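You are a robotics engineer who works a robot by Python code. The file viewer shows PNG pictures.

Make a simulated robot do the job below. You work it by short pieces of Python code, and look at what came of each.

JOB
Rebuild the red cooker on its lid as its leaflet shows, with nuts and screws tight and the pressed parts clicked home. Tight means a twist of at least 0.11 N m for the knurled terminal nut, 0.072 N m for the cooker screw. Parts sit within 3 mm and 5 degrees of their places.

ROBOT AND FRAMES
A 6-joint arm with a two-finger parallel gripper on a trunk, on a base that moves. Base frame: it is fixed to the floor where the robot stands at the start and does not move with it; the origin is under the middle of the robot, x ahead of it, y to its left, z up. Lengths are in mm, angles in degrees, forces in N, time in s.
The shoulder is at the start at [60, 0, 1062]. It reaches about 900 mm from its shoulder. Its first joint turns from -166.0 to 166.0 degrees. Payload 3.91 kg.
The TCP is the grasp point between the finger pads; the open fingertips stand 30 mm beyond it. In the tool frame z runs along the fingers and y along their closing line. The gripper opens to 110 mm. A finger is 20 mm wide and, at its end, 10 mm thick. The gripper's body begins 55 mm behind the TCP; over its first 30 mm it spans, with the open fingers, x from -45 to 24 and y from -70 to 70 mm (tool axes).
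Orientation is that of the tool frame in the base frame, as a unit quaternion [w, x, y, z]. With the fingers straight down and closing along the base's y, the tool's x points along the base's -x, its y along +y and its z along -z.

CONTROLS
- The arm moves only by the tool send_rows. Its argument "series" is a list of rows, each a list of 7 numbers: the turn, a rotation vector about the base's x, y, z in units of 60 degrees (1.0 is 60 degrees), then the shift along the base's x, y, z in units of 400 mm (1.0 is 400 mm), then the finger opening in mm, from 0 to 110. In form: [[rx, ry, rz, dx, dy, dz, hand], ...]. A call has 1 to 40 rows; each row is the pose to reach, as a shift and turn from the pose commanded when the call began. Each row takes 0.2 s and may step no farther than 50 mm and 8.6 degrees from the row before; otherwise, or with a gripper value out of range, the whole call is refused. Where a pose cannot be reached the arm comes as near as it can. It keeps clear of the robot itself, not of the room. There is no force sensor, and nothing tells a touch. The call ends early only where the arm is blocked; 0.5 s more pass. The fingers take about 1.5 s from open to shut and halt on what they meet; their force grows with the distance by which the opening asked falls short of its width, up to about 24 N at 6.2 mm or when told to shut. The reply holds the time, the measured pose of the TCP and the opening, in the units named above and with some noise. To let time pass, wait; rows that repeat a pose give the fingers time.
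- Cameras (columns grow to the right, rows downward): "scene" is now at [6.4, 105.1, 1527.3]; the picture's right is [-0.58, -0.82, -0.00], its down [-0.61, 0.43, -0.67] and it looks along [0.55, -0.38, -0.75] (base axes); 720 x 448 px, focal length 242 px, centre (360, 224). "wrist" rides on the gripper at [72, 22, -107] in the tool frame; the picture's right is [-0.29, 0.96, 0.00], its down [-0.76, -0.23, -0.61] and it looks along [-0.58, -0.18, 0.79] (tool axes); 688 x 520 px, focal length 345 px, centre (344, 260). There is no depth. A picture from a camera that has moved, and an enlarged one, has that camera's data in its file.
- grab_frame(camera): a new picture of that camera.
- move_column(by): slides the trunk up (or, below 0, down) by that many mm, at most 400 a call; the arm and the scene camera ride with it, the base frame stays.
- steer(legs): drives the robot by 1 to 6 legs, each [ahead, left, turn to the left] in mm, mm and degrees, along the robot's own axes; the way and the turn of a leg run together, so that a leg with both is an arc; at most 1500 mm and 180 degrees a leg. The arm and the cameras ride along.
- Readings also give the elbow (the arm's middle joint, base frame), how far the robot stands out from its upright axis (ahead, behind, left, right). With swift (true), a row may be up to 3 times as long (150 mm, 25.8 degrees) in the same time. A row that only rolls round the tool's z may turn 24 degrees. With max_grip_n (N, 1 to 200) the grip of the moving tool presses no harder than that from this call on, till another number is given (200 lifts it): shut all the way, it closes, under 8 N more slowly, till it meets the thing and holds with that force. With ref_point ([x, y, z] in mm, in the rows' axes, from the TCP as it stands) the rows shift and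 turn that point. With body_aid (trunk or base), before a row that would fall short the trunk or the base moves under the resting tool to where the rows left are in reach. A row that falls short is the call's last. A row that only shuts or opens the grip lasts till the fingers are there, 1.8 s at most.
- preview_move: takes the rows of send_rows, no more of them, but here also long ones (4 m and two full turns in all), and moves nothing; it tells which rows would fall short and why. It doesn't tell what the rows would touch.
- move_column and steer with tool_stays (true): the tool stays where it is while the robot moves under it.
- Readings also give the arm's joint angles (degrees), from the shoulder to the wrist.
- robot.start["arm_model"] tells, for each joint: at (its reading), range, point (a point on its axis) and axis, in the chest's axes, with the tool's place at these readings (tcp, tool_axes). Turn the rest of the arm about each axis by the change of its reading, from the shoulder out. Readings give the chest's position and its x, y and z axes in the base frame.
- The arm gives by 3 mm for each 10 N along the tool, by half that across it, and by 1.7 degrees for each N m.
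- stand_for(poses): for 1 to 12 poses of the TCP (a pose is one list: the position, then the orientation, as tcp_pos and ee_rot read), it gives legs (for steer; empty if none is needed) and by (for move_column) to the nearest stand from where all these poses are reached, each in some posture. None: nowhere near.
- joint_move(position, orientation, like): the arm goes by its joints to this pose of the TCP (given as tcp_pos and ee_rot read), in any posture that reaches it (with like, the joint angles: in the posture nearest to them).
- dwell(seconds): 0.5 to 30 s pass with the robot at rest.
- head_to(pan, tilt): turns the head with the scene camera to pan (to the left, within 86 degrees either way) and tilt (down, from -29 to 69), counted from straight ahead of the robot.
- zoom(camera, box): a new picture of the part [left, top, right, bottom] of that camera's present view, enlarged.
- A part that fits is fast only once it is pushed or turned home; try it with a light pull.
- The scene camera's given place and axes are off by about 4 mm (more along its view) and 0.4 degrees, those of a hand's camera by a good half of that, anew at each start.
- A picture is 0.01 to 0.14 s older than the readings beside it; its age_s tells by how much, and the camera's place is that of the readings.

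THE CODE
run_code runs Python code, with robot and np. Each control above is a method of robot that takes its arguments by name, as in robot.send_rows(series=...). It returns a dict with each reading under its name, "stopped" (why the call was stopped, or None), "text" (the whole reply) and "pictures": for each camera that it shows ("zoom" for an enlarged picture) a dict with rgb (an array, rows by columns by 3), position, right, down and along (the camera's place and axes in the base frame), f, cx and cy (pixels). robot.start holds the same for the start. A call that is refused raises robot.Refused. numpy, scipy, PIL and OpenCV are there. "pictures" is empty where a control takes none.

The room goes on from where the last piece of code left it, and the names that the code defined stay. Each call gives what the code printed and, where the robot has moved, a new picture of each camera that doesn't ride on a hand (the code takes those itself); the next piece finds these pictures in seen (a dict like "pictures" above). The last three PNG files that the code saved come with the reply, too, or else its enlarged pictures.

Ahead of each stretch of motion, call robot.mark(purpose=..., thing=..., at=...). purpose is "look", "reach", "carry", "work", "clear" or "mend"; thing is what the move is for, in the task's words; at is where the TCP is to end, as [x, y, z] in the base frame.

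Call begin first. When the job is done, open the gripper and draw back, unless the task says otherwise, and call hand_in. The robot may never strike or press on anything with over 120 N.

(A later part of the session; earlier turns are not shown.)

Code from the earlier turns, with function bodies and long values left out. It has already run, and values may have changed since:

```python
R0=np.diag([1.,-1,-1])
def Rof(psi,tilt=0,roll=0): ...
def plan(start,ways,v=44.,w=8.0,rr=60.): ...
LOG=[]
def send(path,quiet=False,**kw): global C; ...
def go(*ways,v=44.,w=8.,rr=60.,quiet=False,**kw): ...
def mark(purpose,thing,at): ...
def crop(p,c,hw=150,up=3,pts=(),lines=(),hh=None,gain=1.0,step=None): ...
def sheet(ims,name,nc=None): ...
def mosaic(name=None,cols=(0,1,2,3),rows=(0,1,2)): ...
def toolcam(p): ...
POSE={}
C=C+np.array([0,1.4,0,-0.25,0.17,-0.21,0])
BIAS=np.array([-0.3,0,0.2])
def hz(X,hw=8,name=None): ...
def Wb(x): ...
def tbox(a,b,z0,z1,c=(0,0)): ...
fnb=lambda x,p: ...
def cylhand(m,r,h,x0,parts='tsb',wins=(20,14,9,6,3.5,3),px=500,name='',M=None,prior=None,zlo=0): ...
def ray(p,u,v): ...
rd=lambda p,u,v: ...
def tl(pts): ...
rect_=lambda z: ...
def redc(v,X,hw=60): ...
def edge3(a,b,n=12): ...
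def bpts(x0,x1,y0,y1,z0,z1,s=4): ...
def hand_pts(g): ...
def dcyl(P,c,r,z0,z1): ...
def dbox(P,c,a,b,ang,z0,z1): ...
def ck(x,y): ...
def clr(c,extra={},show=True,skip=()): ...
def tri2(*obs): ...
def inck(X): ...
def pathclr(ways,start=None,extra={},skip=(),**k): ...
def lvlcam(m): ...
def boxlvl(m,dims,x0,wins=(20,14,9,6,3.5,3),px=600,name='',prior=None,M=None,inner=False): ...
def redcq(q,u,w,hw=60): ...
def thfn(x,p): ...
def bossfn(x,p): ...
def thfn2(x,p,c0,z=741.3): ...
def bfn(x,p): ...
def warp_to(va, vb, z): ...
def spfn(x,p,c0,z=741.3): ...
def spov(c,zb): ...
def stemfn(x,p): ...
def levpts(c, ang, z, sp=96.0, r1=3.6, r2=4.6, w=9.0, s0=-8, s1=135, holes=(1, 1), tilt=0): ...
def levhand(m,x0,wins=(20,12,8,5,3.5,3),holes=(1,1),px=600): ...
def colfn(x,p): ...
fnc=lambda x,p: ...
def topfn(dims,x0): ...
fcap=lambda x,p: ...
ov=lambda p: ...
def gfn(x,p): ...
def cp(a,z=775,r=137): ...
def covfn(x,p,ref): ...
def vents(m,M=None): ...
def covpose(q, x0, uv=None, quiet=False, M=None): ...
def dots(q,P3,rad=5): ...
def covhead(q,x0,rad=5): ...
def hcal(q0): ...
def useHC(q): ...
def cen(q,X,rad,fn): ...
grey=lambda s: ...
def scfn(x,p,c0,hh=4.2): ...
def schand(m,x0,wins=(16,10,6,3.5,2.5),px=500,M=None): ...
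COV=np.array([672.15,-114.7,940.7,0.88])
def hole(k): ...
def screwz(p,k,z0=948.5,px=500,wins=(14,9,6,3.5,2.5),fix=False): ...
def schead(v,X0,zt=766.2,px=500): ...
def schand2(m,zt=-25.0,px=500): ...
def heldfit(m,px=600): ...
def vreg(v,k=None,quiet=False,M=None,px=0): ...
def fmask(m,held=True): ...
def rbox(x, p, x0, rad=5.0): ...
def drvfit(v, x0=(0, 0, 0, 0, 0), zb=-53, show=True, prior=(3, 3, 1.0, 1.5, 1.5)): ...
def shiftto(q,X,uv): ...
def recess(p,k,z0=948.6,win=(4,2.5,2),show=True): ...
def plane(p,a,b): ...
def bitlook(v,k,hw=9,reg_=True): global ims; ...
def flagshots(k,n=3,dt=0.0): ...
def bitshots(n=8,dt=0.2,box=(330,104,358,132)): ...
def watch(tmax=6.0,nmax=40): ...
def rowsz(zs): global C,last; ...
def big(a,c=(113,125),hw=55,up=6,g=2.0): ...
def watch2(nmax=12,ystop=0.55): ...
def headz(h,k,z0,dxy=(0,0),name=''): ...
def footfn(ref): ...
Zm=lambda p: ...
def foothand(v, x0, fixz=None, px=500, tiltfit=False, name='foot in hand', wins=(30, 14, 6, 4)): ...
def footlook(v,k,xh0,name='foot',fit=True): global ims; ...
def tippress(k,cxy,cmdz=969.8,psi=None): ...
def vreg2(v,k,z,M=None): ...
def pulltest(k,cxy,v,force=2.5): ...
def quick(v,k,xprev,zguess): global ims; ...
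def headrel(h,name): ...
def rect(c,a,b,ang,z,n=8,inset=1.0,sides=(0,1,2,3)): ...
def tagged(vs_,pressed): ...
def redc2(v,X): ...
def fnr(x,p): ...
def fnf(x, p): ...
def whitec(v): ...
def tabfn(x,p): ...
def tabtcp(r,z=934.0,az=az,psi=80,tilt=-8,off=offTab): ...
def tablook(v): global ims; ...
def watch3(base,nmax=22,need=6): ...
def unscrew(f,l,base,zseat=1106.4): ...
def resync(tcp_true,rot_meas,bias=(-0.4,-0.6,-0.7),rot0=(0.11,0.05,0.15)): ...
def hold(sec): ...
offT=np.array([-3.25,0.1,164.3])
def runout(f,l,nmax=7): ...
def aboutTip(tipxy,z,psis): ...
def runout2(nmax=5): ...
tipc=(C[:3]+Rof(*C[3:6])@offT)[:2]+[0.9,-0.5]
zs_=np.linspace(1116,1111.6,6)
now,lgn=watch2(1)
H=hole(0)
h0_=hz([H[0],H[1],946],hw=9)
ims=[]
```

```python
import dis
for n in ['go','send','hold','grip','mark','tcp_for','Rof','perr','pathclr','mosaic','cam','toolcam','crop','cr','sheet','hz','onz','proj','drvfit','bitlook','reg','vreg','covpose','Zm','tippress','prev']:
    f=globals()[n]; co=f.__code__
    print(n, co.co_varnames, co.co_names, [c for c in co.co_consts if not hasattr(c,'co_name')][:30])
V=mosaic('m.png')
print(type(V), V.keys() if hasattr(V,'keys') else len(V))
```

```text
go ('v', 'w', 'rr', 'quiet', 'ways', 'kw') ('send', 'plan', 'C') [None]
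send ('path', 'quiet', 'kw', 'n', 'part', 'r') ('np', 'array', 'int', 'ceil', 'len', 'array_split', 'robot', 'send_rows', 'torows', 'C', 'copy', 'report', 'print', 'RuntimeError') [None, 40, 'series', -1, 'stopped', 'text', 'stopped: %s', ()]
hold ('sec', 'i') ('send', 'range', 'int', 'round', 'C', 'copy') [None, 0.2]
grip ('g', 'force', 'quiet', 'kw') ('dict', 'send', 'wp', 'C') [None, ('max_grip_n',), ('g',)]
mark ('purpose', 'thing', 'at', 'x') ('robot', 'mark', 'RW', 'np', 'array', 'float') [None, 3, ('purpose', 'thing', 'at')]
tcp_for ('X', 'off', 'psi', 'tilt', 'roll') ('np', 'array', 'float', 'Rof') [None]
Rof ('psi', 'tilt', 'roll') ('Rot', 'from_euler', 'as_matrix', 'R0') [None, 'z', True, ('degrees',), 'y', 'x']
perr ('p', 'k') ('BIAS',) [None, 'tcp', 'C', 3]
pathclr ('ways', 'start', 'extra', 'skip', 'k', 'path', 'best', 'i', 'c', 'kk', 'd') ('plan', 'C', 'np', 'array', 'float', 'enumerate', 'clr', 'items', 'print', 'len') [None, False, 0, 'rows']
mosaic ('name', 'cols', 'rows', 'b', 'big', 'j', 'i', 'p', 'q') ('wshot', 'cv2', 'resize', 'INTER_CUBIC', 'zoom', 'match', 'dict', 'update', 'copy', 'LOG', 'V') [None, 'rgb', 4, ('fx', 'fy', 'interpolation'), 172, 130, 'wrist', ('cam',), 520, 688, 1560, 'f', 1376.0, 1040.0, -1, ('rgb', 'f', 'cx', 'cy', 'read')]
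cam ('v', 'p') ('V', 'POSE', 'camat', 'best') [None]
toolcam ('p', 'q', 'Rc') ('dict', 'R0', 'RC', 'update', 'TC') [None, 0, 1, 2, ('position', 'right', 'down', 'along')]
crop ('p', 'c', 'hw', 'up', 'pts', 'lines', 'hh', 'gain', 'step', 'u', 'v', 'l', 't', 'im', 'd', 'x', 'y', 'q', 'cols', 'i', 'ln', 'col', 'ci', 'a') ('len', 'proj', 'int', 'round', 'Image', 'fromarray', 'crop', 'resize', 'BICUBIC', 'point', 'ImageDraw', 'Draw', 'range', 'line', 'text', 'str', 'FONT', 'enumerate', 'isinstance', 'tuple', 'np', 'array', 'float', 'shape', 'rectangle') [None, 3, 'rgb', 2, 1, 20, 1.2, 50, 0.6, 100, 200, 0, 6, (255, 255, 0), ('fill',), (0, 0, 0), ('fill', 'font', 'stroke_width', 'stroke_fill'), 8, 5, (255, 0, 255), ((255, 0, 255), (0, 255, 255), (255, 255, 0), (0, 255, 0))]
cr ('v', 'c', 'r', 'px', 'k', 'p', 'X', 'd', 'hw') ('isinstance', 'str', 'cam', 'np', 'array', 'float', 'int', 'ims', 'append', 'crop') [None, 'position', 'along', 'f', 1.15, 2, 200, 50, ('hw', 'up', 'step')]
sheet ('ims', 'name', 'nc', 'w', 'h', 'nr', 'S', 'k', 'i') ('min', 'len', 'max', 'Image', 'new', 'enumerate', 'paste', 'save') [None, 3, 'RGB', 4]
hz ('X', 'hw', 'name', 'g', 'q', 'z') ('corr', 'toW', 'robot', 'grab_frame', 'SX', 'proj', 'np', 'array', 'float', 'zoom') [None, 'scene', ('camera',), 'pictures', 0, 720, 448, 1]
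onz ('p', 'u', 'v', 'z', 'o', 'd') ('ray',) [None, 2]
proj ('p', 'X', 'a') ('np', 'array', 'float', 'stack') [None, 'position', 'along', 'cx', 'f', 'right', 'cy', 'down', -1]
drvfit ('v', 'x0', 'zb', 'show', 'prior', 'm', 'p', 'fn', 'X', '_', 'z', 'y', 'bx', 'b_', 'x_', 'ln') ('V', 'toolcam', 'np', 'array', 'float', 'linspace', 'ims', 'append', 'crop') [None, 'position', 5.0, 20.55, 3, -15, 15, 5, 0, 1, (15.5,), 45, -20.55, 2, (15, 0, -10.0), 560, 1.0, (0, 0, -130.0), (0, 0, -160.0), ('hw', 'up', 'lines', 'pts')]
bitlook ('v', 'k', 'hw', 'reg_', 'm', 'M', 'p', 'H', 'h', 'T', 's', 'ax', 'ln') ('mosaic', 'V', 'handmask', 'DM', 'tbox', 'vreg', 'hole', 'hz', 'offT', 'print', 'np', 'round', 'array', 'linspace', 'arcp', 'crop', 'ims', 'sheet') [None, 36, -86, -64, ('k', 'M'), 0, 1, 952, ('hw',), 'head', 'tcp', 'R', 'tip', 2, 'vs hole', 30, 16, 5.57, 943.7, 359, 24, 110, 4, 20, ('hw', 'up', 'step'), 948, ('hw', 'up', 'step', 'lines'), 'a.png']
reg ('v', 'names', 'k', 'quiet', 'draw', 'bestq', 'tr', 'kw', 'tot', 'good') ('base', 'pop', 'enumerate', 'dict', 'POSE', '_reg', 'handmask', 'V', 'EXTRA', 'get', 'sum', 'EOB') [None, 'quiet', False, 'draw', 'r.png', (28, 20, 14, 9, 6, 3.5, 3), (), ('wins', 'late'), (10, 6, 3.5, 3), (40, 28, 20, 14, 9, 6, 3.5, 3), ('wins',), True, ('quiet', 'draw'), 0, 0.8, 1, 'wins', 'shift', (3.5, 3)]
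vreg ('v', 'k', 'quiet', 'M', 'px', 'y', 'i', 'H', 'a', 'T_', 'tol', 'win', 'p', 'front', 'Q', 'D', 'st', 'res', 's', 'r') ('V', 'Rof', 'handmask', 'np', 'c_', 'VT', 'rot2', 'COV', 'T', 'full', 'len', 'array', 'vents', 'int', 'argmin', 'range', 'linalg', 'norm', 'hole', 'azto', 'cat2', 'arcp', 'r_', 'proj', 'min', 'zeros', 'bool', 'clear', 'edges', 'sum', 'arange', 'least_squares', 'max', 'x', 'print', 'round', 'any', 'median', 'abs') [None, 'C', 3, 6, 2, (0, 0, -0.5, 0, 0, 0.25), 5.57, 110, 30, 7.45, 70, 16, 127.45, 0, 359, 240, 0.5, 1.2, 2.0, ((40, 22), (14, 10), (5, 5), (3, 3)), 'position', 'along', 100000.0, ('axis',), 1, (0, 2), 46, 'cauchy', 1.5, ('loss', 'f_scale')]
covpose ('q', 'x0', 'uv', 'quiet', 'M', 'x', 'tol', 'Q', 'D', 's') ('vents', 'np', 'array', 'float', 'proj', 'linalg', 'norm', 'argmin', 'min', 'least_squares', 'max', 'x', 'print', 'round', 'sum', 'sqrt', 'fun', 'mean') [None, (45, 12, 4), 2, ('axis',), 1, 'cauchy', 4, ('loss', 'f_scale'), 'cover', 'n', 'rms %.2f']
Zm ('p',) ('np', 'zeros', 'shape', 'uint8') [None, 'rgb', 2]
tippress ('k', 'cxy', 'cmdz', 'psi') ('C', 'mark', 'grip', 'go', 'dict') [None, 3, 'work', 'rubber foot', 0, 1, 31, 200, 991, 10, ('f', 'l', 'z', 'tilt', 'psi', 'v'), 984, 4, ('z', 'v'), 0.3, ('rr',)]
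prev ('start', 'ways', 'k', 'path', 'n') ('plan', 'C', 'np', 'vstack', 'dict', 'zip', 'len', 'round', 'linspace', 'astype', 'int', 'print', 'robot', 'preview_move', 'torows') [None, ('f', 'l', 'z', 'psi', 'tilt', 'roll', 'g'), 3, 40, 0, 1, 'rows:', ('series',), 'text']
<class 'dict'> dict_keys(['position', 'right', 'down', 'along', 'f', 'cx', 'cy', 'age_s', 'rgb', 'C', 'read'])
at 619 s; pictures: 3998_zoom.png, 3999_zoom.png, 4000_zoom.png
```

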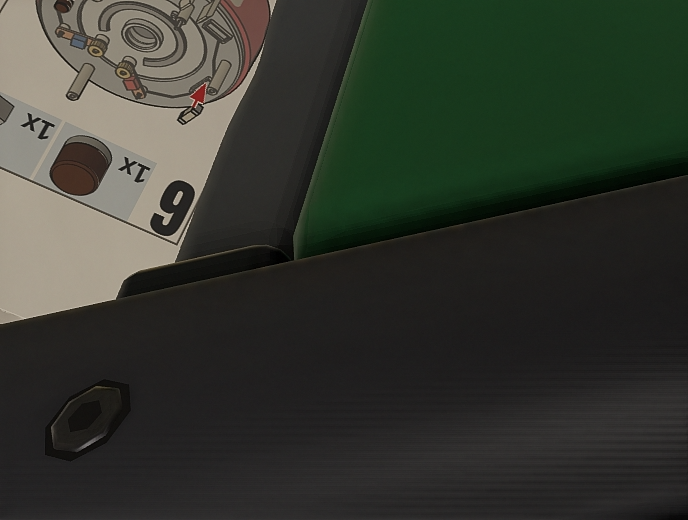

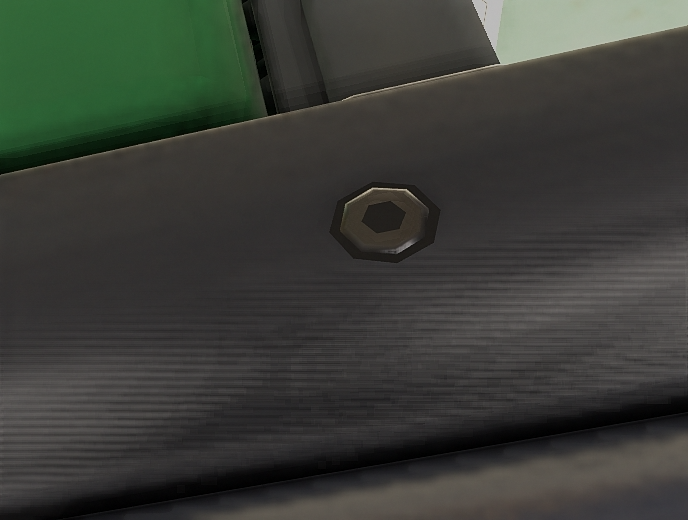

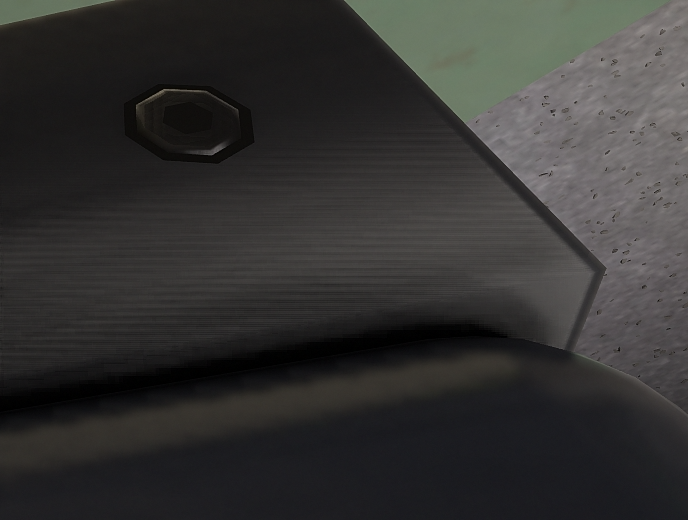

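```python
import gc
c=[o for o in gc.get_objects() if type(o) is dict and 'F7' in o and 'G6' in o]
for o in c: print(len(o), type(o['F7']), list(o['F7'].keys())[:12] if isinstance(o['F7'],dict) else '')
pics=[o for o in gc.get_objects() if type(o) is dict and 'rgb' in o and 'C' in o]
print(len(pics))
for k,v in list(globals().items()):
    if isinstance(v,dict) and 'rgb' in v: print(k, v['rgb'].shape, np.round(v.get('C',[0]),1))
print(len(LOG), list(POSE.keys()))
```

```text
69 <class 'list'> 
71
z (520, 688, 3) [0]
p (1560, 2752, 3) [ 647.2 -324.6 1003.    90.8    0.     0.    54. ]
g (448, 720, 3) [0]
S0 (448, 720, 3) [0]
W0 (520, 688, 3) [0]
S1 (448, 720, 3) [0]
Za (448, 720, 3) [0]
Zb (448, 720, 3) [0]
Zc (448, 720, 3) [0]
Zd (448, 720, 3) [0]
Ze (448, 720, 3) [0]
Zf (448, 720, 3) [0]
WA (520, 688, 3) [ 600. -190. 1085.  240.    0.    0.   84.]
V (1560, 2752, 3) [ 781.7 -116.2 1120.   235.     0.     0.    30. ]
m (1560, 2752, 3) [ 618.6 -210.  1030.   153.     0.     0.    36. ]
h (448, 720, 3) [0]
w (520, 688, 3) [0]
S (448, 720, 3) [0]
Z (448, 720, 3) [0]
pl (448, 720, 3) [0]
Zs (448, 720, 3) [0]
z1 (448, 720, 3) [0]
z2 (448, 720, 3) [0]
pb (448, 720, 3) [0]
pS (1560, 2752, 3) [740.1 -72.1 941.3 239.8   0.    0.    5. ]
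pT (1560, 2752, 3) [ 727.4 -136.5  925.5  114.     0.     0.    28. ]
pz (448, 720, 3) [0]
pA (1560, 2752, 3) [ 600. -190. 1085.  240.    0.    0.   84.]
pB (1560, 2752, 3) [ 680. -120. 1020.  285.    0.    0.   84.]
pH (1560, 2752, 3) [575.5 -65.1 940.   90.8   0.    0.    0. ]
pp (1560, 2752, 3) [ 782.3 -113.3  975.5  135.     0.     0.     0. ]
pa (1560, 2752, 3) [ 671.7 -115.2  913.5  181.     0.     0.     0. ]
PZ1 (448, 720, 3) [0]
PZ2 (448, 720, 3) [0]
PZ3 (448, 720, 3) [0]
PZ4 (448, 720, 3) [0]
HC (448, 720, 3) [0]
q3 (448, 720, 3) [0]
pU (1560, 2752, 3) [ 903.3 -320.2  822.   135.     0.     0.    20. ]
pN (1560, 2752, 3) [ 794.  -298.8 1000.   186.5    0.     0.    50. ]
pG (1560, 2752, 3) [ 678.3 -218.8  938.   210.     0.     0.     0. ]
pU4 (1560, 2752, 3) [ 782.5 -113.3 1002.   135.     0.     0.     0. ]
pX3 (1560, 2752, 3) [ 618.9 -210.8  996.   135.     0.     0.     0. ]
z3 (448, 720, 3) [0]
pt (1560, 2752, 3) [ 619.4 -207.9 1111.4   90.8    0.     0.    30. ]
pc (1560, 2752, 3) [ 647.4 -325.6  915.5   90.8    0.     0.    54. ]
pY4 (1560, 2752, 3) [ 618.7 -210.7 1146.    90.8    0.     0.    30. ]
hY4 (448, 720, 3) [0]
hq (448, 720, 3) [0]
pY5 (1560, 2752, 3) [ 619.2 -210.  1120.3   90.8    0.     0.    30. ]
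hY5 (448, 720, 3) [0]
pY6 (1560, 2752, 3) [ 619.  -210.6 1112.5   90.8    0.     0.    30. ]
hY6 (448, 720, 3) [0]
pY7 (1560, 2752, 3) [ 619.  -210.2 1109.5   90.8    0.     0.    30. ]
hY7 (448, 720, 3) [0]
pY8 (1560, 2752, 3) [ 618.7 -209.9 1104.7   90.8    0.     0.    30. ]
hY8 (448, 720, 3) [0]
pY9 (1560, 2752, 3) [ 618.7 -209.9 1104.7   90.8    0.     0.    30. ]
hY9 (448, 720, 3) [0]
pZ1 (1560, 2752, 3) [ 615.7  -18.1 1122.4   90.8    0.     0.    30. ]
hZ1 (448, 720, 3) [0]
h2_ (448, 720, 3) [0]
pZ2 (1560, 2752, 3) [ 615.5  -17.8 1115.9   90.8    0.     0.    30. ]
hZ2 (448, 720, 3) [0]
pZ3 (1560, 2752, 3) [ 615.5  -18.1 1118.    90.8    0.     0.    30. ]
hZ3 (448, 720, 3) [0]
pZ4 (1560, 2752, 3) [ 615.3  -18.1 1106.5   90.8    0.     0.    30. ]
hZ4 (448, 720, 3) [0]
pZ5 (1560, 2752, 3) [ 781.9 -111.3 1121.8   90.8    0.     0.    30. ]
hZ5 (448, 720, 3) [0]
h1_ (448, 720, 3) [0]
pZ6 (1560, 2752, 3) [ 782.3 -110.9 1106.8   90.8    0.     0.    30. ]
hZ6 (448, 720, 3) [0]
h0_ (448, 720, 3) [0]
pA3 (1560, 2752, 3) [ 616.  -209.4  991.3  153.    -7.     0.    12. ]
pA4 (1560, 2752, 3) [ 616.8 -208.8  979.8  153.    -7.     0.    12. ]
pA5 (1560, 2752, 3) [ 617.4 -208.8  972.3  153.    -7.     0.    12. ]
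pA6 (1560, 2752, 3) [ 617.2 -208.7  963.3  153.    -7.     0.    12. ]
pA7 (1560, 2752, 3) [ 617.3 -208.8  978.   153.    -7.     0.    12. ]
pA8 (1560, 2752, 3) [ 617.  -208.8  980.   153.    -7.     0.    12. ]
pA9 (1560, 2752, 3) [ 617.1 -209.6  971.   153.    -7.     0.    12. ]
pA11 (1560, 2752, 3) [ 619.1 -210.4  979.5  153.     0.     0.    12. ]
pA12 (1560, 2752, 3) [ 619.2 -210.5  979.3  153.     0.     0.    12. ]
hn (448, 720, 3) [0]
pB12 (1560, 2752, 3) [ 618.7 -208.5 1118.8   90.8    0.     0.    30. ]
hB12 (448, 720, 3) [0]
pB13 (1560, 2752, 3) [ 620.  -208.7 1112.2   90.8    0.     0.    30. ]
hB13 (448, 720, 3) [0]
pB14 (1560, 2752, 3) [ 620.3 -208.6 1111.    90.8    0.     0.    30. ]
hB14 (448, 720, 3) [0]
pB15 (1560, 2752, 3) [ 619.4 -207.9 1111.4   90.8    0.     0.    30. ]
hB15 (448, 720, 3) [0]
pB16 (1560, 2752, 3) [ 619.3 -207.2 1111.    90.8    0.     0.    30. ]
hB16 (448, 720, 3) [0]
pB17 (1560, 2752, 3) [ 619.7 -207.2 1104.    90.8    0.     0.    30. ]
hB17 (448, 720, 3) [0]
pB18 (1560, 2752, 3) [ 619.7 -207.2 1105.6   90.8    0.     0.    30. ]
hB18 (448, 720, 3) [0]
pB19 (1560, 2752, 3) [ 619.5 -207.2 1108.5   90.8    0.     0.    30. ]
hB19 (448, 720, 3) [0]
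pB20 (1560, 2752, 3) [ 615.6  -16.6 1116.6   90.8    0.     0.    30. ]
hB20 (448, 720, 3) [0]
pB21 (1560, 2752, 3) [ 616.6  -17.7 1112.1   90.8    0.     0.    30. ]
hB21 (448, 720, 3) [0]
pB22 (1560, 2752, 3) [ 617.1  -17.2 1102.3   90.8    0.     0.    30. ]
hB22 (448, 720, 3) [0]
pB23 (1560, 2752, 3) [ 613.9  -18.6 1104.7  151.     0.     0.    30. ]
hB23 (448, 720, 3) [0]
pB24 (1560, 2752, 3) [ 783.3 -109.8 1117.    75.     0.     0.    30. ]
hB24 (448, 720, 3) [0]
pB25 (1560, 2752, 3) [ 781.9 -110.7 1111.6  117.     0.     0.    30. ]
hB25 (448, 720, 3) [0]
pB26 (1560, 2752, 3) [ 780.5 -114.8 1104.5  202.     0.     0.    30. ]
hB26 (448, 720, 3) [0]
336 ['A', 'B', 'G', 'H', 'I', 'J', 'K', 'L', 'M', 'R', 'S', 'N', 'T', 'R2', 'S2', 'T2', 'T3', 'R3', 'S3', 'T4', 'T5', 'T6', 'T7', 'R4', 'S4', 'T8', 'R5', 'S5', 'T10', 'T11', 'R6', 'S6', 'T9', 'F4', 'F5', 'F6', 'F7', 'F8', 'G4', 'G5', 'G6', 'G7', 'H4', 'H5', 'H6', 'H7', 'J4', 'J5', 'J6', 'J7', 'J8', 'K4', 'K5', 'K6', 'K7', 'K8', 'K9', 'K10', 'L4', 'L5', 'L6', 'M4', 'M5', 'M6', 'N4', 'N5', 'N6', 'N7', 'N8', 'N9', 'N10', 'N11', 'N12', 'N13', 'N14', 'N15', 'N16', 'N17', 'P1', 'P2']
at 619 s; pictures: none, as the robot has not moved
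```

```python
_v=V; V={}; V['m0']=_v
for k,v in list(globals().items()):
    if k.startswith('p') and isinstance(v,dict) and 'rgb' in v and 'C' in v and v['rgb'].shape[0]==1560: V['old_'+k]=v
print(list(V.keys()))
s=robot.grab_frame(camera='scene')['pictures']['scene']
from PIL import Image
Image.fromarray(s['rgb']).resize((1440,896),Image.BICUBIC).save('s.png')
Image.fromarray(V['m0']['rgb']).resize((1376,780)).save('w.png')
print(offT, BIAS)
```

```text
['m0', 'old_p', 'old_pS', 'old_pT', 'old_pA', 'old_pB', 'old_pH', 'old_pp', 'old_pa', 'old_pU', 'old_pN', 'old_pG', 'old_pU4', 'old_pX3', 'old_pt', 'old_pc', 'old_pY4', 'old_pY5', 'old_pY6', 'old_pY7', 'old_pY8', 'old_pY9', 'old_pZ1', 'old_pZ2', 'old_pZ3', 'old_pZ4', 'old_pZ5', 'old_pZ6', 'old_pA3', 'old_pA4', 'old_pA5', 'old_pA6', 'old_pA7', 'old_pA8', 'old_pA9', 'old_pA11', 'old_pA12', 'old_pB12', 'old_pB13', 'old_pB14', 'old_pB15', 'old_pB16', 'old_pB17', 'old_pB18', 'old_pB19', 'old_pB20', 'old_pB21', 'old_pB22', 'old_pB23', 'old_pB24', 'old_pB25', 'old_pB26']
[ -3.25   0.1  164.3 ] [-0.3  0.   0.2]
at 619 s; pictures: s.png, w.png
```

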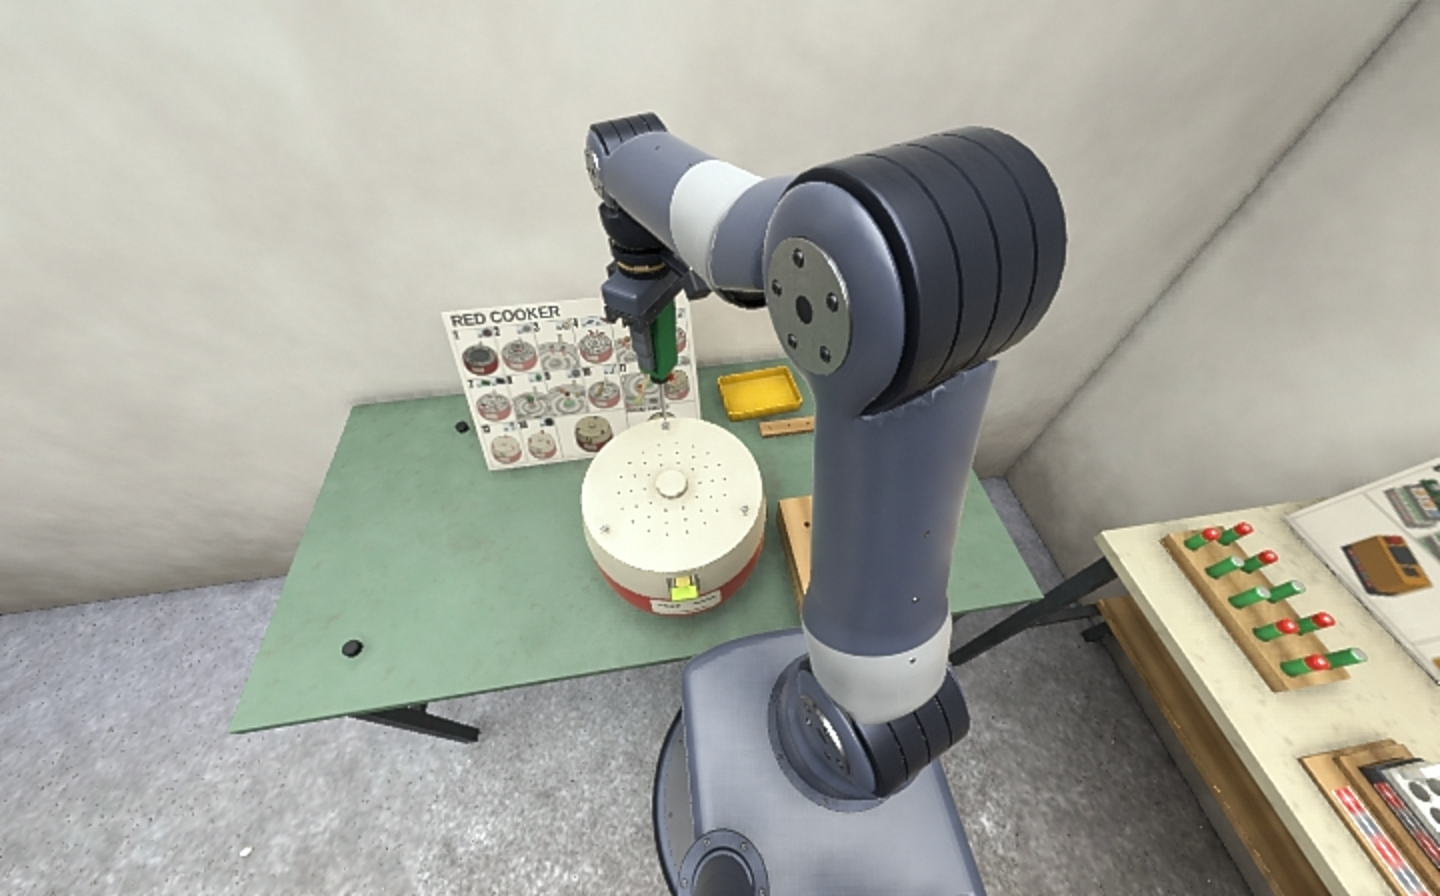

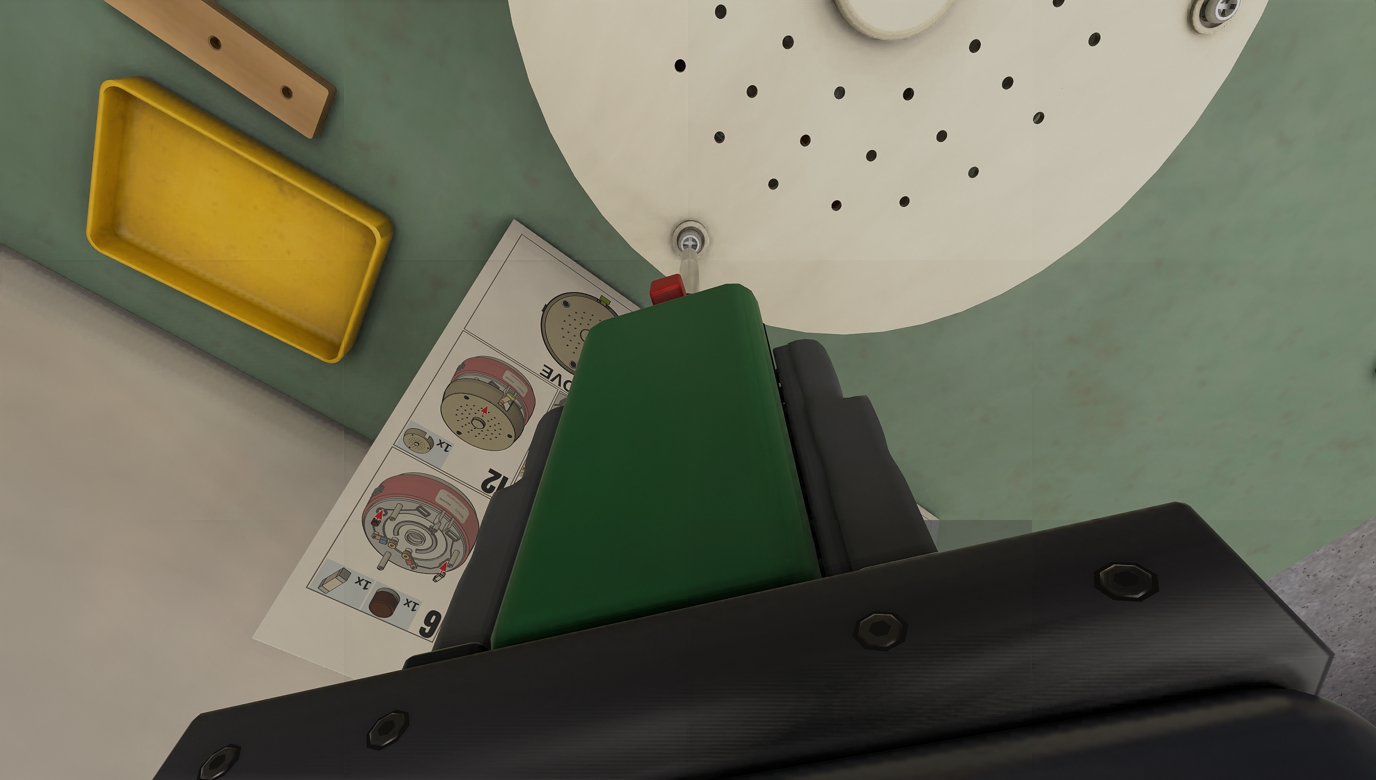

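```python
print(LOG[-1].keys() if isinstance(LOG[-1],dict) else LOG[-1])
for i,l in enumerate(LOG):
    if i>=268:
        if isinstance(l,dict):
            print(i,{k:(np.round(v,1).tolist() if isinstance(v,np.ndarray) and v.size<9 else v) for k,v in l.items() if k in('t','time','C','tcp','w','width')})
        else: print(i,l)
dis.dis(tabtcp)
```

```text
07.6 , 1109.1 ]), array([-0.04,  0.16, -0.3 ]), 42.2, [-14.7, -2.0, 0.0, 106.4, 0.0, 75.9, 104.5], 557.3)
305 (array([ 620.3 , -208.55, 1107.3 ,   90.8 ,    0.  ,    0.  ,   30.  ]), array([ 620. , -207.1, 1106.2]), array([-0.12,  0.47, -0.04]), 42.0, [-14.6, -1.8, 0.0, 106.3, 0.1, 75.9, 104.1], 561.7)
306 (array([ 620.3 , -208.55, 1111.  ,   90.8 ,    0.  ,    0.  ,   30.  ]), array([ 619.74, -209.25, 1110.9 ]), array([-0.06, -0.1 ,  0.21]), 42.0, [-14.6, -2.4, 0.0, 106.0, -0.1, 76.4, 103.9], 562.5)
307 (array([ 619.4, -207.9, 1099.6,   90.8,    0. ,    0. ,   30. ]), array([ 619.64, -207.06, 1107.9 ]), array([ 0. ,  0. , -0.3]), 42.0, [-14.7, -2.1, 0.0, 106.5, 0.1, 75.6, 104.5], 563.9)
308 (array([ 619.4, -207.9, 1111.4,   90.8,    0. ,    0. ,   30. ]), array([ 621.83, -206.5 , 1116.8 ]), array([-0.14,  0.22, -0.46]), 41.9, [-14.8, -2.5, 0.0, 104.9, 0.0, 77.8, 104.8], 566.5)
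309 (array([ 619.3, -207.2, 1111. ,   90.8,    0. ,    0. ,   30. ]), array([ 618.75, -207.96, 1111.7 ]), array([-0.14,  0.22, -0.46]), 41.9, [-15.0, -2.4, 0.0, 106.1, 0.0, 76.5, 104.9], 567.5)
310 (array([ 619.68, -207.23, 1104.  ,   90.8 ,    0.  ,    0.  ,   30.  ]), array([ 620.  , -207.99, 1105.9 ]), array([-0.16, -0.04, -0.46]), 41.9, [-14.9, -2.2, 0.0, 106.8, -0.1, 75.4, 104.9], 568.8)
311 (array([ 619.68, -207.23, 1102.6 ,   90.8 ,    0.  ,    0.  ,   30.  ]), array([ 619.32, -206.88, 1105.6 ]), array([-0.33, -0.33, -0.77]), 41.9, [-15.2, -2.4, 0.0, 107.0, -0.3, 75.3, 105.5], 569.3)
312 (array([ 619.68, -207.23, 1105.6 ,   90.8 ,    0.  ,    0.  ,   30.  ]), array([ 619.1 , -206.21, 1109.6 ]), array([-0.33, -0.33, -0.87]), 41.9, [-15.4, -2.5, 0.0, 106.3, -0.4, 76.2, 105.8], 571.2)
313 (array([ 619.5, -207.2, 1102.4,   90.8,    0. ,    0. ,   30. ]), array([ 616.83, -208.6 , 1105.7 ]), array([-0.12, -0.2 , -1.03]), 41.9, [-14.9, -2.3, 0.0, 106.9, -0.1, 75.3, 105.5], 572.7)
314 (array([ 619.5, -207.2, 1102.4,   90.8,    0. ,    0. ,   30. ]), array([ 619.47, -208.49, 1109.4 ]), array([-0.02, -0.26, -0.46]), 41.9, [-14.8, -2.5, 0.0, 106.4, 0.0, 76.0, 104.6], 576.5)
315 (array([ 619.5, -207.2, 1108.5,   90.8,    0. ,    0. ,   30. ]), array([ 619.65, -207.95, 1109.4 ]), array([-0.16, -0.04, -0.36]), 41.9, [-15.0, -2.5, 0.0, 106.4, -0.2, 76.1, 104.9], 577.7)
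316 (array([ 615.63,  -16.57, 1116.6 ,   90.8 ,    0.  ,    0.  ,   30.  ]), array([ 614.34,  -15.37, 1114.7 ]), array([-0.06, -0.1 , -0.36]), 41.9, [-45.3, 12.3, 0.0, 90.5, -0.1, 77.1, 135.1], 582.6)
317 (array([ 616.64,  -17.73, 1112.09,   90.8 ,    0.  ,    0.  ,   30.  ]), array([ 615.87,  -17.51, 1111.2 ]), array([-0.26,  0.02, -0.36]), 41.9, [-44.9, 12.3, 0.0, 91.0, -0.1, 76.7, 134.7], 583.5)
318 (array([ 617.1,  -17.2, 1102.3,   90.8,    0. ,    0. ,   30. ]), array([ 616.  ,  -16.66, 1106.3 ]), array([-0.28, -0.24, -0.46]), 41.9, [-45.1, 12.9, 0.0, 91.4, -0.4, 75.8, 135.0], 584.8)
319 (array([ 617.1,  -17.2, 1102.3,   90.8,    0. ,    0. ,   30. ]), array([ 615.96,  -16.57, 1106.4 ]), array([-0.37, -0.18, -0.97]), 41.9, [-45.1, 12.8, 0.0, 91.4, -0.4, 75.9, 135.7], 586.1)
320 (array([ 613.89,  -18.61, 1104.7 ,  151.  ,    0.  ,    0.  ,   30.  ]), array([ 615.13,  -19.12, 1105.6 ]), array([-0.11,  0.23, -0.56]), 41.9, [-44.8, 12.4, 0.0, 92.0, 0.0, 75.7, 74.6], 589.7)
321 (array([ 613.53,  -19.97, 1104.7 ,  176.  ,    0.  ,    0.  ,   30.  ]), array([ 612.32,  -20.89, 1105.7 ]), array([-0.02,  0.11, -0.43]), 41.9, [-44.8, 12.1, 0.0, 92.4, 0.0, 75.5, 49.5], 591.2)
322 (array([ 613.53,  -19.97, 1102.3 ,  176.  ,    0.  ,    0.  ,   30.  ]), array([ 612.5 ,  -20.35, 1105.3 ]), array([-0.2 , -0.16, -0.43]), 41.9, [-45.1, 12.2, 0.0, 92.3, -0.3, 75.5, 50.0], 591.8)
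323 (array([ 613.53,  -19.97, 1102.3 ,  176.  ,    0.  ,    0.  ,   30.  ]), array([ 611.96,  -20.18, 1107.6 ]), array([ 0.02, -0.11,  0.04]), 41.9, [-45.0, 12.0, 0.0, 92.1, -0.2, 75.8, 49.4], 593.5)
324 (array([ 613.53,  -19.97, 1102.3 ,  176.  ,    0.  ,    0.  ,   30.  ]), array([ 611.6 ,  -19.69, 1110.4 ]), array([-0.07, -0.25,  0.04]), 41.9, [-45.0, 11.9, 0.0, 91.9, -0.2, 76.0, 49.4], 595.2)
325 (array([ 613.53,  -19.97, 1105.3 ,  176.  ,    0.  ,    0.  ,   30.  ]), array([ 613.2 ,  -19.32, 1109.6 ]), array([0.  , 0.  , 0.04]), 41.9, [-44.9, 12.0, 0.0, 91.8, -0.1, 76.2, 49.2], 597.0)
326 (array([ 613.53,  -19.97, 1120.  ,  176.  ,    0.  ,    0.  ,   30.  ]), array([ 612.09,  -20.22, 1121.1 ]), array([ 0. ,  0. , -0.1]), 41.9, [-44.9, 11.4, 0.0, 90.6, 0.0, 78.1, 49.3], 598.5)
327 (array([ 783.33, -109.85, 1117.  ,   75.  ,    0.  ,    0.  ,   30.  ]), array([ 782.84, -107.74, 1115.7 ]), array([-0.27,  0.22,  0.16]), 41.9, [-21.5, 26.0, 0.0, 72.7, -0.1, 81.6, 126.6], 602.1)
328 (array([ 781.92, -110.66, 1111.6 ,  117.  ,    0.  ,    0.  ,   30.  ]), array([ 782.06, -111.06, 1112.7 ]), array([-0.4 ,  0.25, -0.49]), 41.9, [-21.3, 26.0, 0.0, 73.4, -0.1, 80.9, 85.1], 604.3)
329 (array([ 780.51, -114.82, 1104.5 ,  202.  ,    0.  ,    0.  ,   30.  ]), array([ 780.98, -116.66, 1106.3 ]), array([ 0.26, -0.01, -0.62]), 41.9, [-20.6, 25.5, 0.0, 75.2, 0.4, 79.2, -0.6], 609.6)
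330 (array([ 781.7 , -116.23, 1104.5 ,  235.  ,    0.  ,    0.  ,   30.  ]), array([ 782.19, -116.15, 1106.5 ]), array([ 0.1 ,  0.24, -0.82]), 41.9, [-20.5, 25.7, 0.0, 75.0, 0.3, 79.4, -33.6], 611.5)
331 (array([ 781.7 , -116.23, 1102.3 ,  235.  ,    0.  ,    0.  ,   30.  ]), array([ 782.28, -116.11, 1106.5 ]), array([ 0.18,  0.31, -0.93]), 41.9, [-20.5, 25.7, 0.0, 74.9, 0.3, 79.4, -33.5], 612.0)
332 (array([ 781.7 , -116.23, 1102.3 ,  235.  ,    0.  ,    0.  ,   30.  ]), array([ 780.18, -117.29, 1106.6 ]), array([ 0.26,  0.23, -0.46]), 41.9, [-20.4, 25.7, 0.0, 74.9, 0.3, 79.4, -33.9], 613.7)
333 (array([ 781.7 , -116.23, 1102.3 ,  235.  ,    0.  ,    0.  ,   30.  ]), array([ 780.99, -117.1 , 1108.4 ]), array([ 0.26,  0.23, -0.46]), 41.9, [-20.4, 25.6, 0.0, 74.7, 0.3, 79.7, -33.9], 615.4)
334 (array([ 781.7 , -116.23, 1105.3 ,  235.  ,    0.  ,    0.  ,   30.  ]), array([ 780.37, -117.87, 1110.2 ]), array([ 0.5 ,  0.13, -0.34]), 41.9, [-20.3, 25.4, 0.0, 74.7, 0.5, 79.8, -34.1], 617.4)
335 (array([ 781.7 , -116.23, 1120.  ,  235.  ,    0.  ,    0.  ,   30.  ]), array([ 780.99, -117.77, 1121.3 ]), array([ 0.09,  0.08, -0.34]), 41.9, [-20.4, 25.1, 0.0, 73.3, 0.2, 81.7, -33.9], 618.8)
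  6           RESUME                   0

  7           LOAD_GLOBAL              0 (np)
              LOAD_ATTR                3 (array + NULL|self)
              LOAD_GLOBAL              0 (np)
              LOAD_ATTR                5 (cos + NULL|self)
              LOAD_GLOBAL              0 (np)
              LOAD_ATTR                7 (radians + NULL|self)
              LOAD_FAST                2 (az)
              CALL                     1
              CALL                     1
              LOAD_GLOBAL              0 (np)
              LOAD_ATTR                9 (sin + NULL|self)
              LOAD_GLOBAL              0 (np)
              LOAD_ATTR                7 (radians + NULL|self)
              LOAD_FAST                2 (az)
              CALL                     1
              CALL                     1
              LOAD_CONST               1 (0)
              BUILD_LIST               3
              CALL                     1
              STORE_FAST               6 (u_)
              LOAD_GLOBAL             11 (tcp_for + NULL)
              LOAD_GLOBAL              0 (np)
              LOAD_ATTR               12 (r_)
              LOAD_GLOBAL             14 (COV)
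              LOAD_CONST               0 (None)
              LOAD_CONST               2 (2)
              BINARY_SLICE
              LOAD_FAST                1 (z)
              BUILD_TUPLE              2
              BINARY_SUBSCR
              LOAD_FAST_LOAD_FAST      6 (r, u_)
              BINARY_OP                5 (*)
              BINARY_OP                0 (+)
              LOAD_FAST_LOAD_FAST     83 (off, psi)
              LOAD_FAST                4 (tilt)
              CALL                     4
              RETURN_VALUE
at 619 s; pictures: none, as the robot has not moved
```

```python
for i,l in enumerate(LOG):
    if 288<=i<=303:
        c,t=l[0],l[1]
        X=c[:3]+Rof(*c[3:6])@np.array([30,0,62.7]); Xm=t+Rof(*c[3:6])@np.array([30,0,62.7])
        print(i,np.round(c,1),np.round(t,1),np.round(l[2],2),l[3],l[5],'r cmd %.1f meas %.1f'%(np.hypot(*(X[:2]-COV[:2])),np.hypot(*(Xm[:2]-COV[:2]))))
ims=[]
x=drvfit('m0',x0=(-1.3,0,0,0,0))
print(x)
sheet(ims,'a.png')
```

```text
288 [ 618.5 -210.1  975.2  153.     0.     0.    33. ] [ 619.  -210.8  974.3] [ 0.   0.  -0.1] 32.8 531.1 r cmd 114.7 meas 114.8
289 [ 618.5 -210.1  975.2  153.     0.     0.     0. ] [ 619.1 -210.4  974.8] [ 0.   0.  -0.1] 23.0 531.6 r cmd 114.7 meas 114.5
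290 [ 618.5 -210.1  967.2  153.     0.     0.     0. ] [ 618.4 -209.9  973.6] [ 0.   0.  -0.1] 23.0 532.7 r cmd 114.7 meas 114.6
291 [ 618.5 -210.1  974.3  153.     0.     0.     0. ] [ 618.4 -209.9  973.6] [-0.11  0.11 -0.  ] 23.0 533.7 r cmd 114.7 meas 114.6
292 [ 618.5 -210.1  975.   153.     0.     0.     0. ] [ 618.5 -210.   973.6] [ 0.    0.23 -0.  ] 23.0 535.1 r cmd 114.7 meas 114.5
293 [ 780. -470.  774.  153.    0.    0.    0.] [ 782.1 -470.7  773.9] [ 0.    0.23 -0.16] 23.0 540.4 r cmd 351.2 meas 352.4
294 [ 780. -470.  774.  153.    0.    0.   36.] [ 781.5 -470.5  773.7] [ 0.    0.34 -0.16] 35.8 541.0 r cmd 351.2 meas 352.0
295 [ 647.2 -324.6 1003.    90.8    0.     0.    54. ] [ 650.1 -325.4 1000.9] [-0.2   0.12  0.21] 53.9 544.7 r cmd 181.7 meas 182.1
296 [ 647.2 -324.1  912.6   90.8    0.     0.    54. ] [ 645.8 -323.   911.9] [-0.2   0.12  0.37] 53.9 546.5 r cmd 181.2 meas 180.3
297 [ 648.4 -323.7  912.6   90.8    0.     0.    47. ] [ 647.6 -323.3  913.1] [-0.29  0.18  0.37] 46.8 547.2 r cmd 180.6 meas 180.4
298 [ 648.4 -323.7  912.6   90.8    0.     0.    30. ] [ 647.8 -323.7  912.9] [-0.35  0.08  0.21] 42.0 548.0 r cmd 180.6 meas 180.7
299 [ 645.3 -266.9 1000.3   80.    -8.     0.    30. ] [ 645.9 -268.   998.9] [-0.27 -0.06  0.14] 42.0 550.1 r cmd 133.6 meas 134.6
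300 [ 646.7 -259.1 1000.3   80.    -8.     0.    30. ] [ 647.8 -260.6 1000.2] [-0.55  0.15  0.13] 42.0 551.6 r cmd 125.6 meas 126.9
301 [ 647.9 -252.2 1000.3   80.    -8.     0.    30. ] [ 649.  -252.3  999.6] [-0.18 -0.12  0.14] 42.0 552.9 r cmd 118.6 meas 118.5
302 [ 618.7 -208.5 1118.8   90.8    0.     0.    30. ] [ 617.7 -208.1 1118.3] [-0.14  0.22  0.21] 42.0 555.2 r cmd 83.5 meas 83.9
303 [ 620.  -208.7 1112.2   90.8    0.     0.    30. ] [ 619.  -208.4 1113.2] [-0.14  0.22  0.21] 42.0 556.0 r cmd 82.9 meas 83.3
None
at 619 s; pictures: a.png
```

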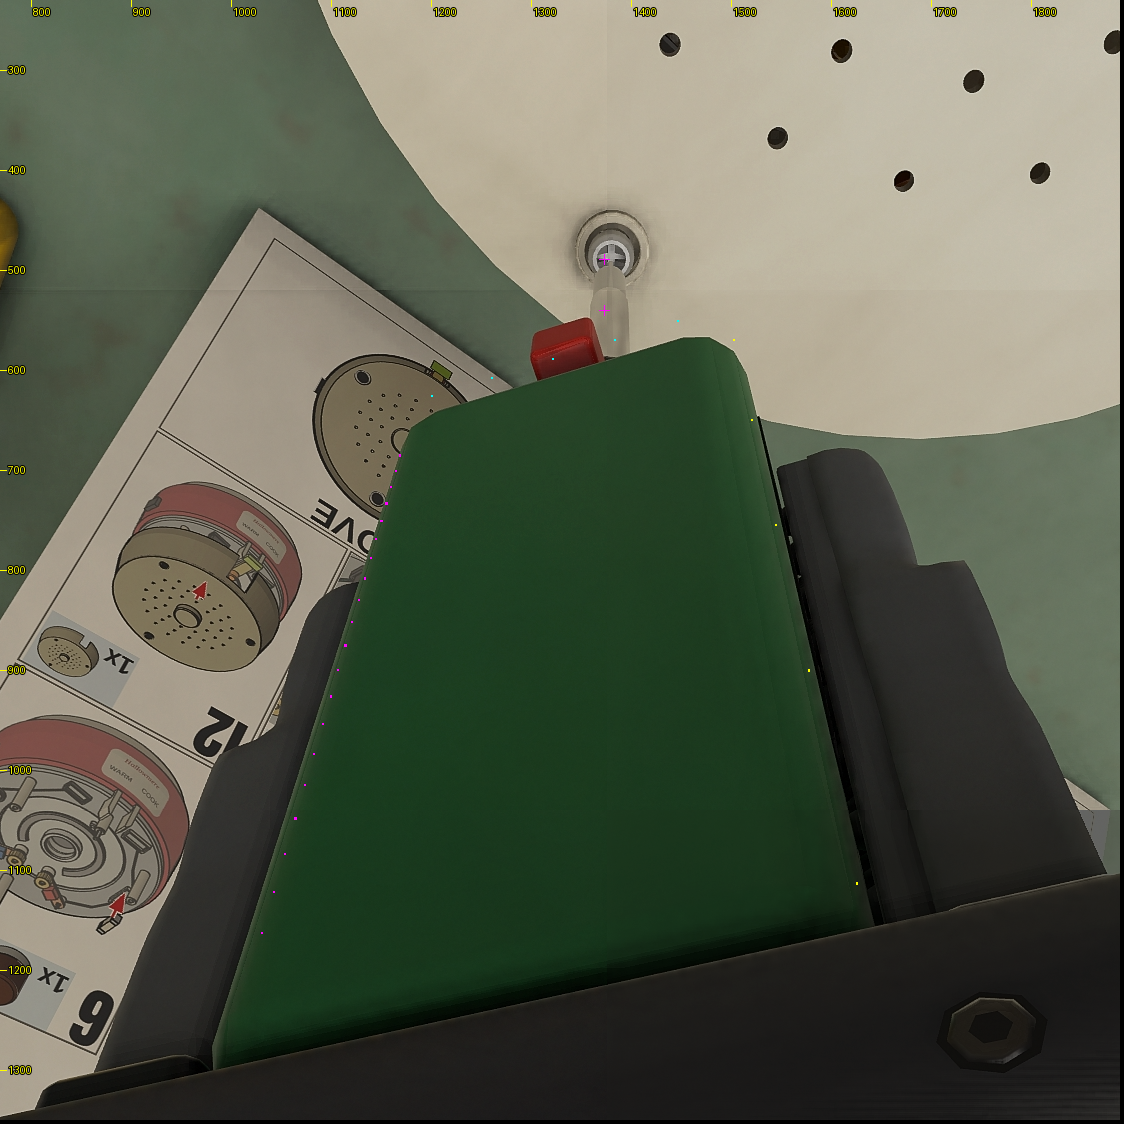

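```python
p=toolcam(V['m0'])
print(p['position'],p['along'])
ims=[]
def TP(x,y,z): return R0@np.array([x,y,z])
for xx in (18.7,):
    ln=[np.array([TP(xx,y,z) for y,z in ((-4,57.8),(4,57.8),(4,65.8),(-4,65.8),(-4,57.8))])]
    ims.append(crop(p,(1335,575),hw=70,up=6,lines=ln,step=20))
ims.append(crop(p,(1335,575),hw=70,up=6,step=20,gain=1.5))
sheet(ims,'a.png')
print(R0)
```

```text
[ 71.89 -21.8  108.71] [-0.58  0.18 -0.79]
[[ 1.  0.  0.]
 [ 0. -1.  0.]
 [ 0.  0. -1.]]
at 619 s; pictures: a.png
```

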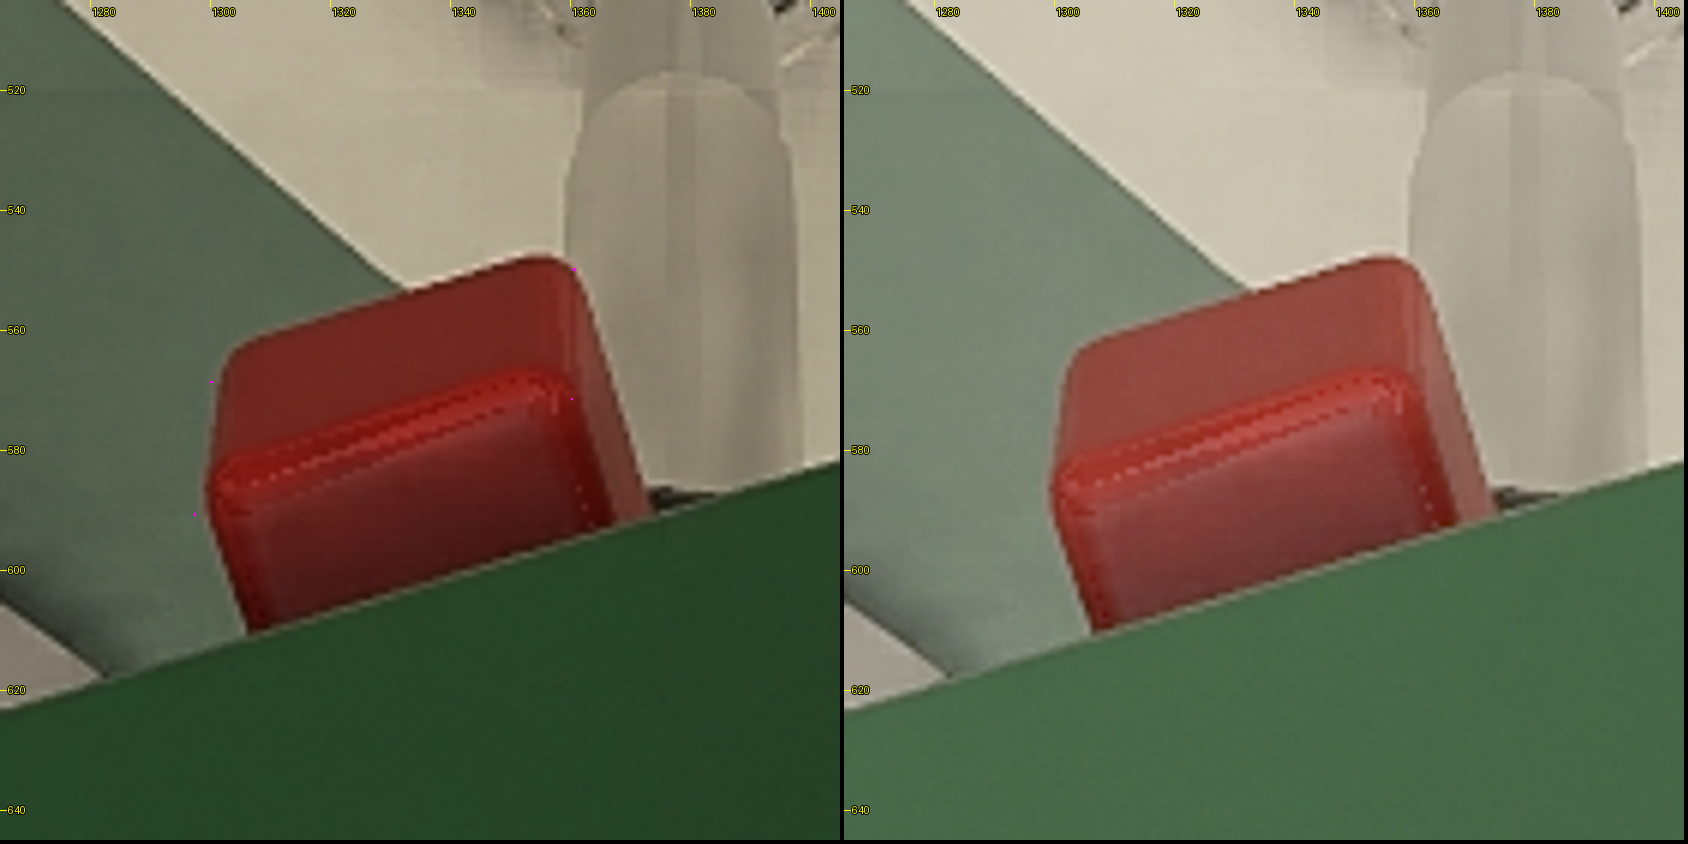

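```python
offG=np.array([-30.8,0,61.8])
def gt(r): 
    t=tabtcp(r,z=934.0,az=-100.0,psi=260,tilt=9,off=offG); return dict(f=t[0],l=t[1],z=t[2],psi=260,tilt=9)
for r in (150,134,118.6):
    d=gt(r); t=np.array([d['f'],d['l'],d['z']]); tip=t+Rof(260,9)@offT
    print(r,np.round(t,1),'tip',np.round(tip,1),'r tip %.1f'%np.hypot(*(tip[:2]-COV[:2])))
d0=gt(152); d0['z']=1122
ways=[dict(f=765,l=-140,z=1130,psi=239,tilt=1,v=30),d0,dict(gt(141),z=1025,v=30),dict(gt(134),v=14)]
path=plan(C,ways,rr=30)
for c in path:
    tip=c[:3]+Rof(*c[3:6])@offT
    print(np.round(c[:5],1),np.round(tip,1),'r %.0f'%np.hypot(*(tip[:2]-COV[:2])))
```

```text
150 [ 642.5 -282.9  999.9] tip [ 638.5 -305.   837.1] r tip 193.2
134 [ 645.3 -267.1  999.9] tip [ 641.3 -289.2  837.1] r tip 177.2
118.6 [ 648.  -251.9  999.9] tip [ 643.9 -274.1  837.1] r tip 161.8
[ 776.6 -123.5 1123.1  236.2    0.3] [ 777.8 -121.5  958.7] r 106
[ 759.3 -146.3 1128.7  239.9    1.4] [ 758.9 -146.9  964.4] r 93
[ 732.8 -178.  1127.9  244.5    3.1] [ 730.3 -183.   963.7] r 90
[ 705.2 -210.5 1126.1  249.2    4.9] [ 701.3 -220.5  962.1] r 110
[ 677.6 -243.  1124.3  253.9    6.7] [ 673.1 -258.3  960.8] r 144
[ 650.9 -274.2 1119.3  258.5    8.4] [ 646.7 -294.6  956.3] r 182
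[ 642.8 -281.3 1090.6  260.     9. ] [ 638.8 -303.5  927.8] r 192
[ 643.3 -278.1 1061.7  260.     9. ] [ 639.3 -300.2  898.9] r 188
[ 643.9 -274.9 1035.2  260.     9. ] [ 639.9 -297.   872.4] r 185
[ 644.5 -271.5 1016.1  260.     9. ] [ 640.5 -293.6  853.4] r 182
[ 645.1 -268.3 1004.1  260.     9. ] [ 641.1 -290.4  841.3] r 178
[ 645.3 -267.1  999.9  260.     9. ] [ 641.3 -289.2  837.1] r 177
at 619 s; pictures: none, as the robot has not moved
```

```python
d=gt(134)
mark('mend','electric driver: slide back to forward',[d['f'],d['l'],d['z']])
go(*ways,rr=30)
mosaic('D1')
h=hz([648,-255,930],hw=22)
ims=[Image.fromarray(V['D1']['rgb']).resize((1100,624)),Image.fromarray(h['rgb'])]
sheet(ims,'a.png',2)
```

```text
t 621.6 cmd [ 645.28 -267.1   999.86  260.      9.      0.     30.  ] | err [ 0.22 -0.4   1.04] rot [-0.12 -0.22 -0.31] | w 41.9 | j [-8.0, 11.6, 0.0, 114.2, -10.2, 57.2, -65.5] | trunk 88.0 | stop None
at 622 s; pictures: scene
```

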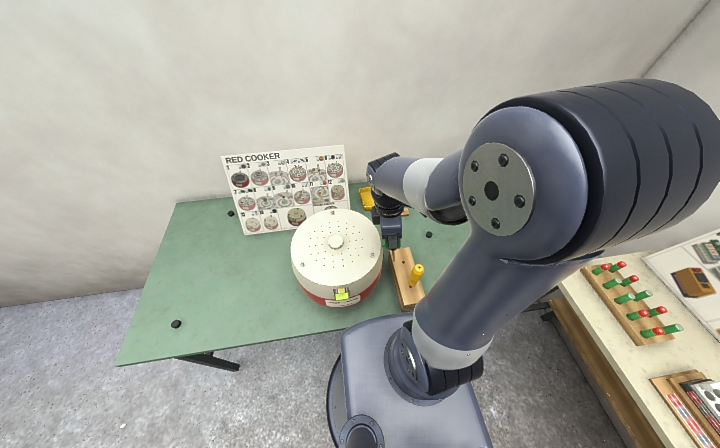

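```python
ims=[Image.fromarray(V['D1']['rgb']).resize((980,556)),Image.fromarray(h['rgb']).resize((900,560))]
sheet(ims,'a.png',2)
```

```text
at 622 s; pictures: a.png
```

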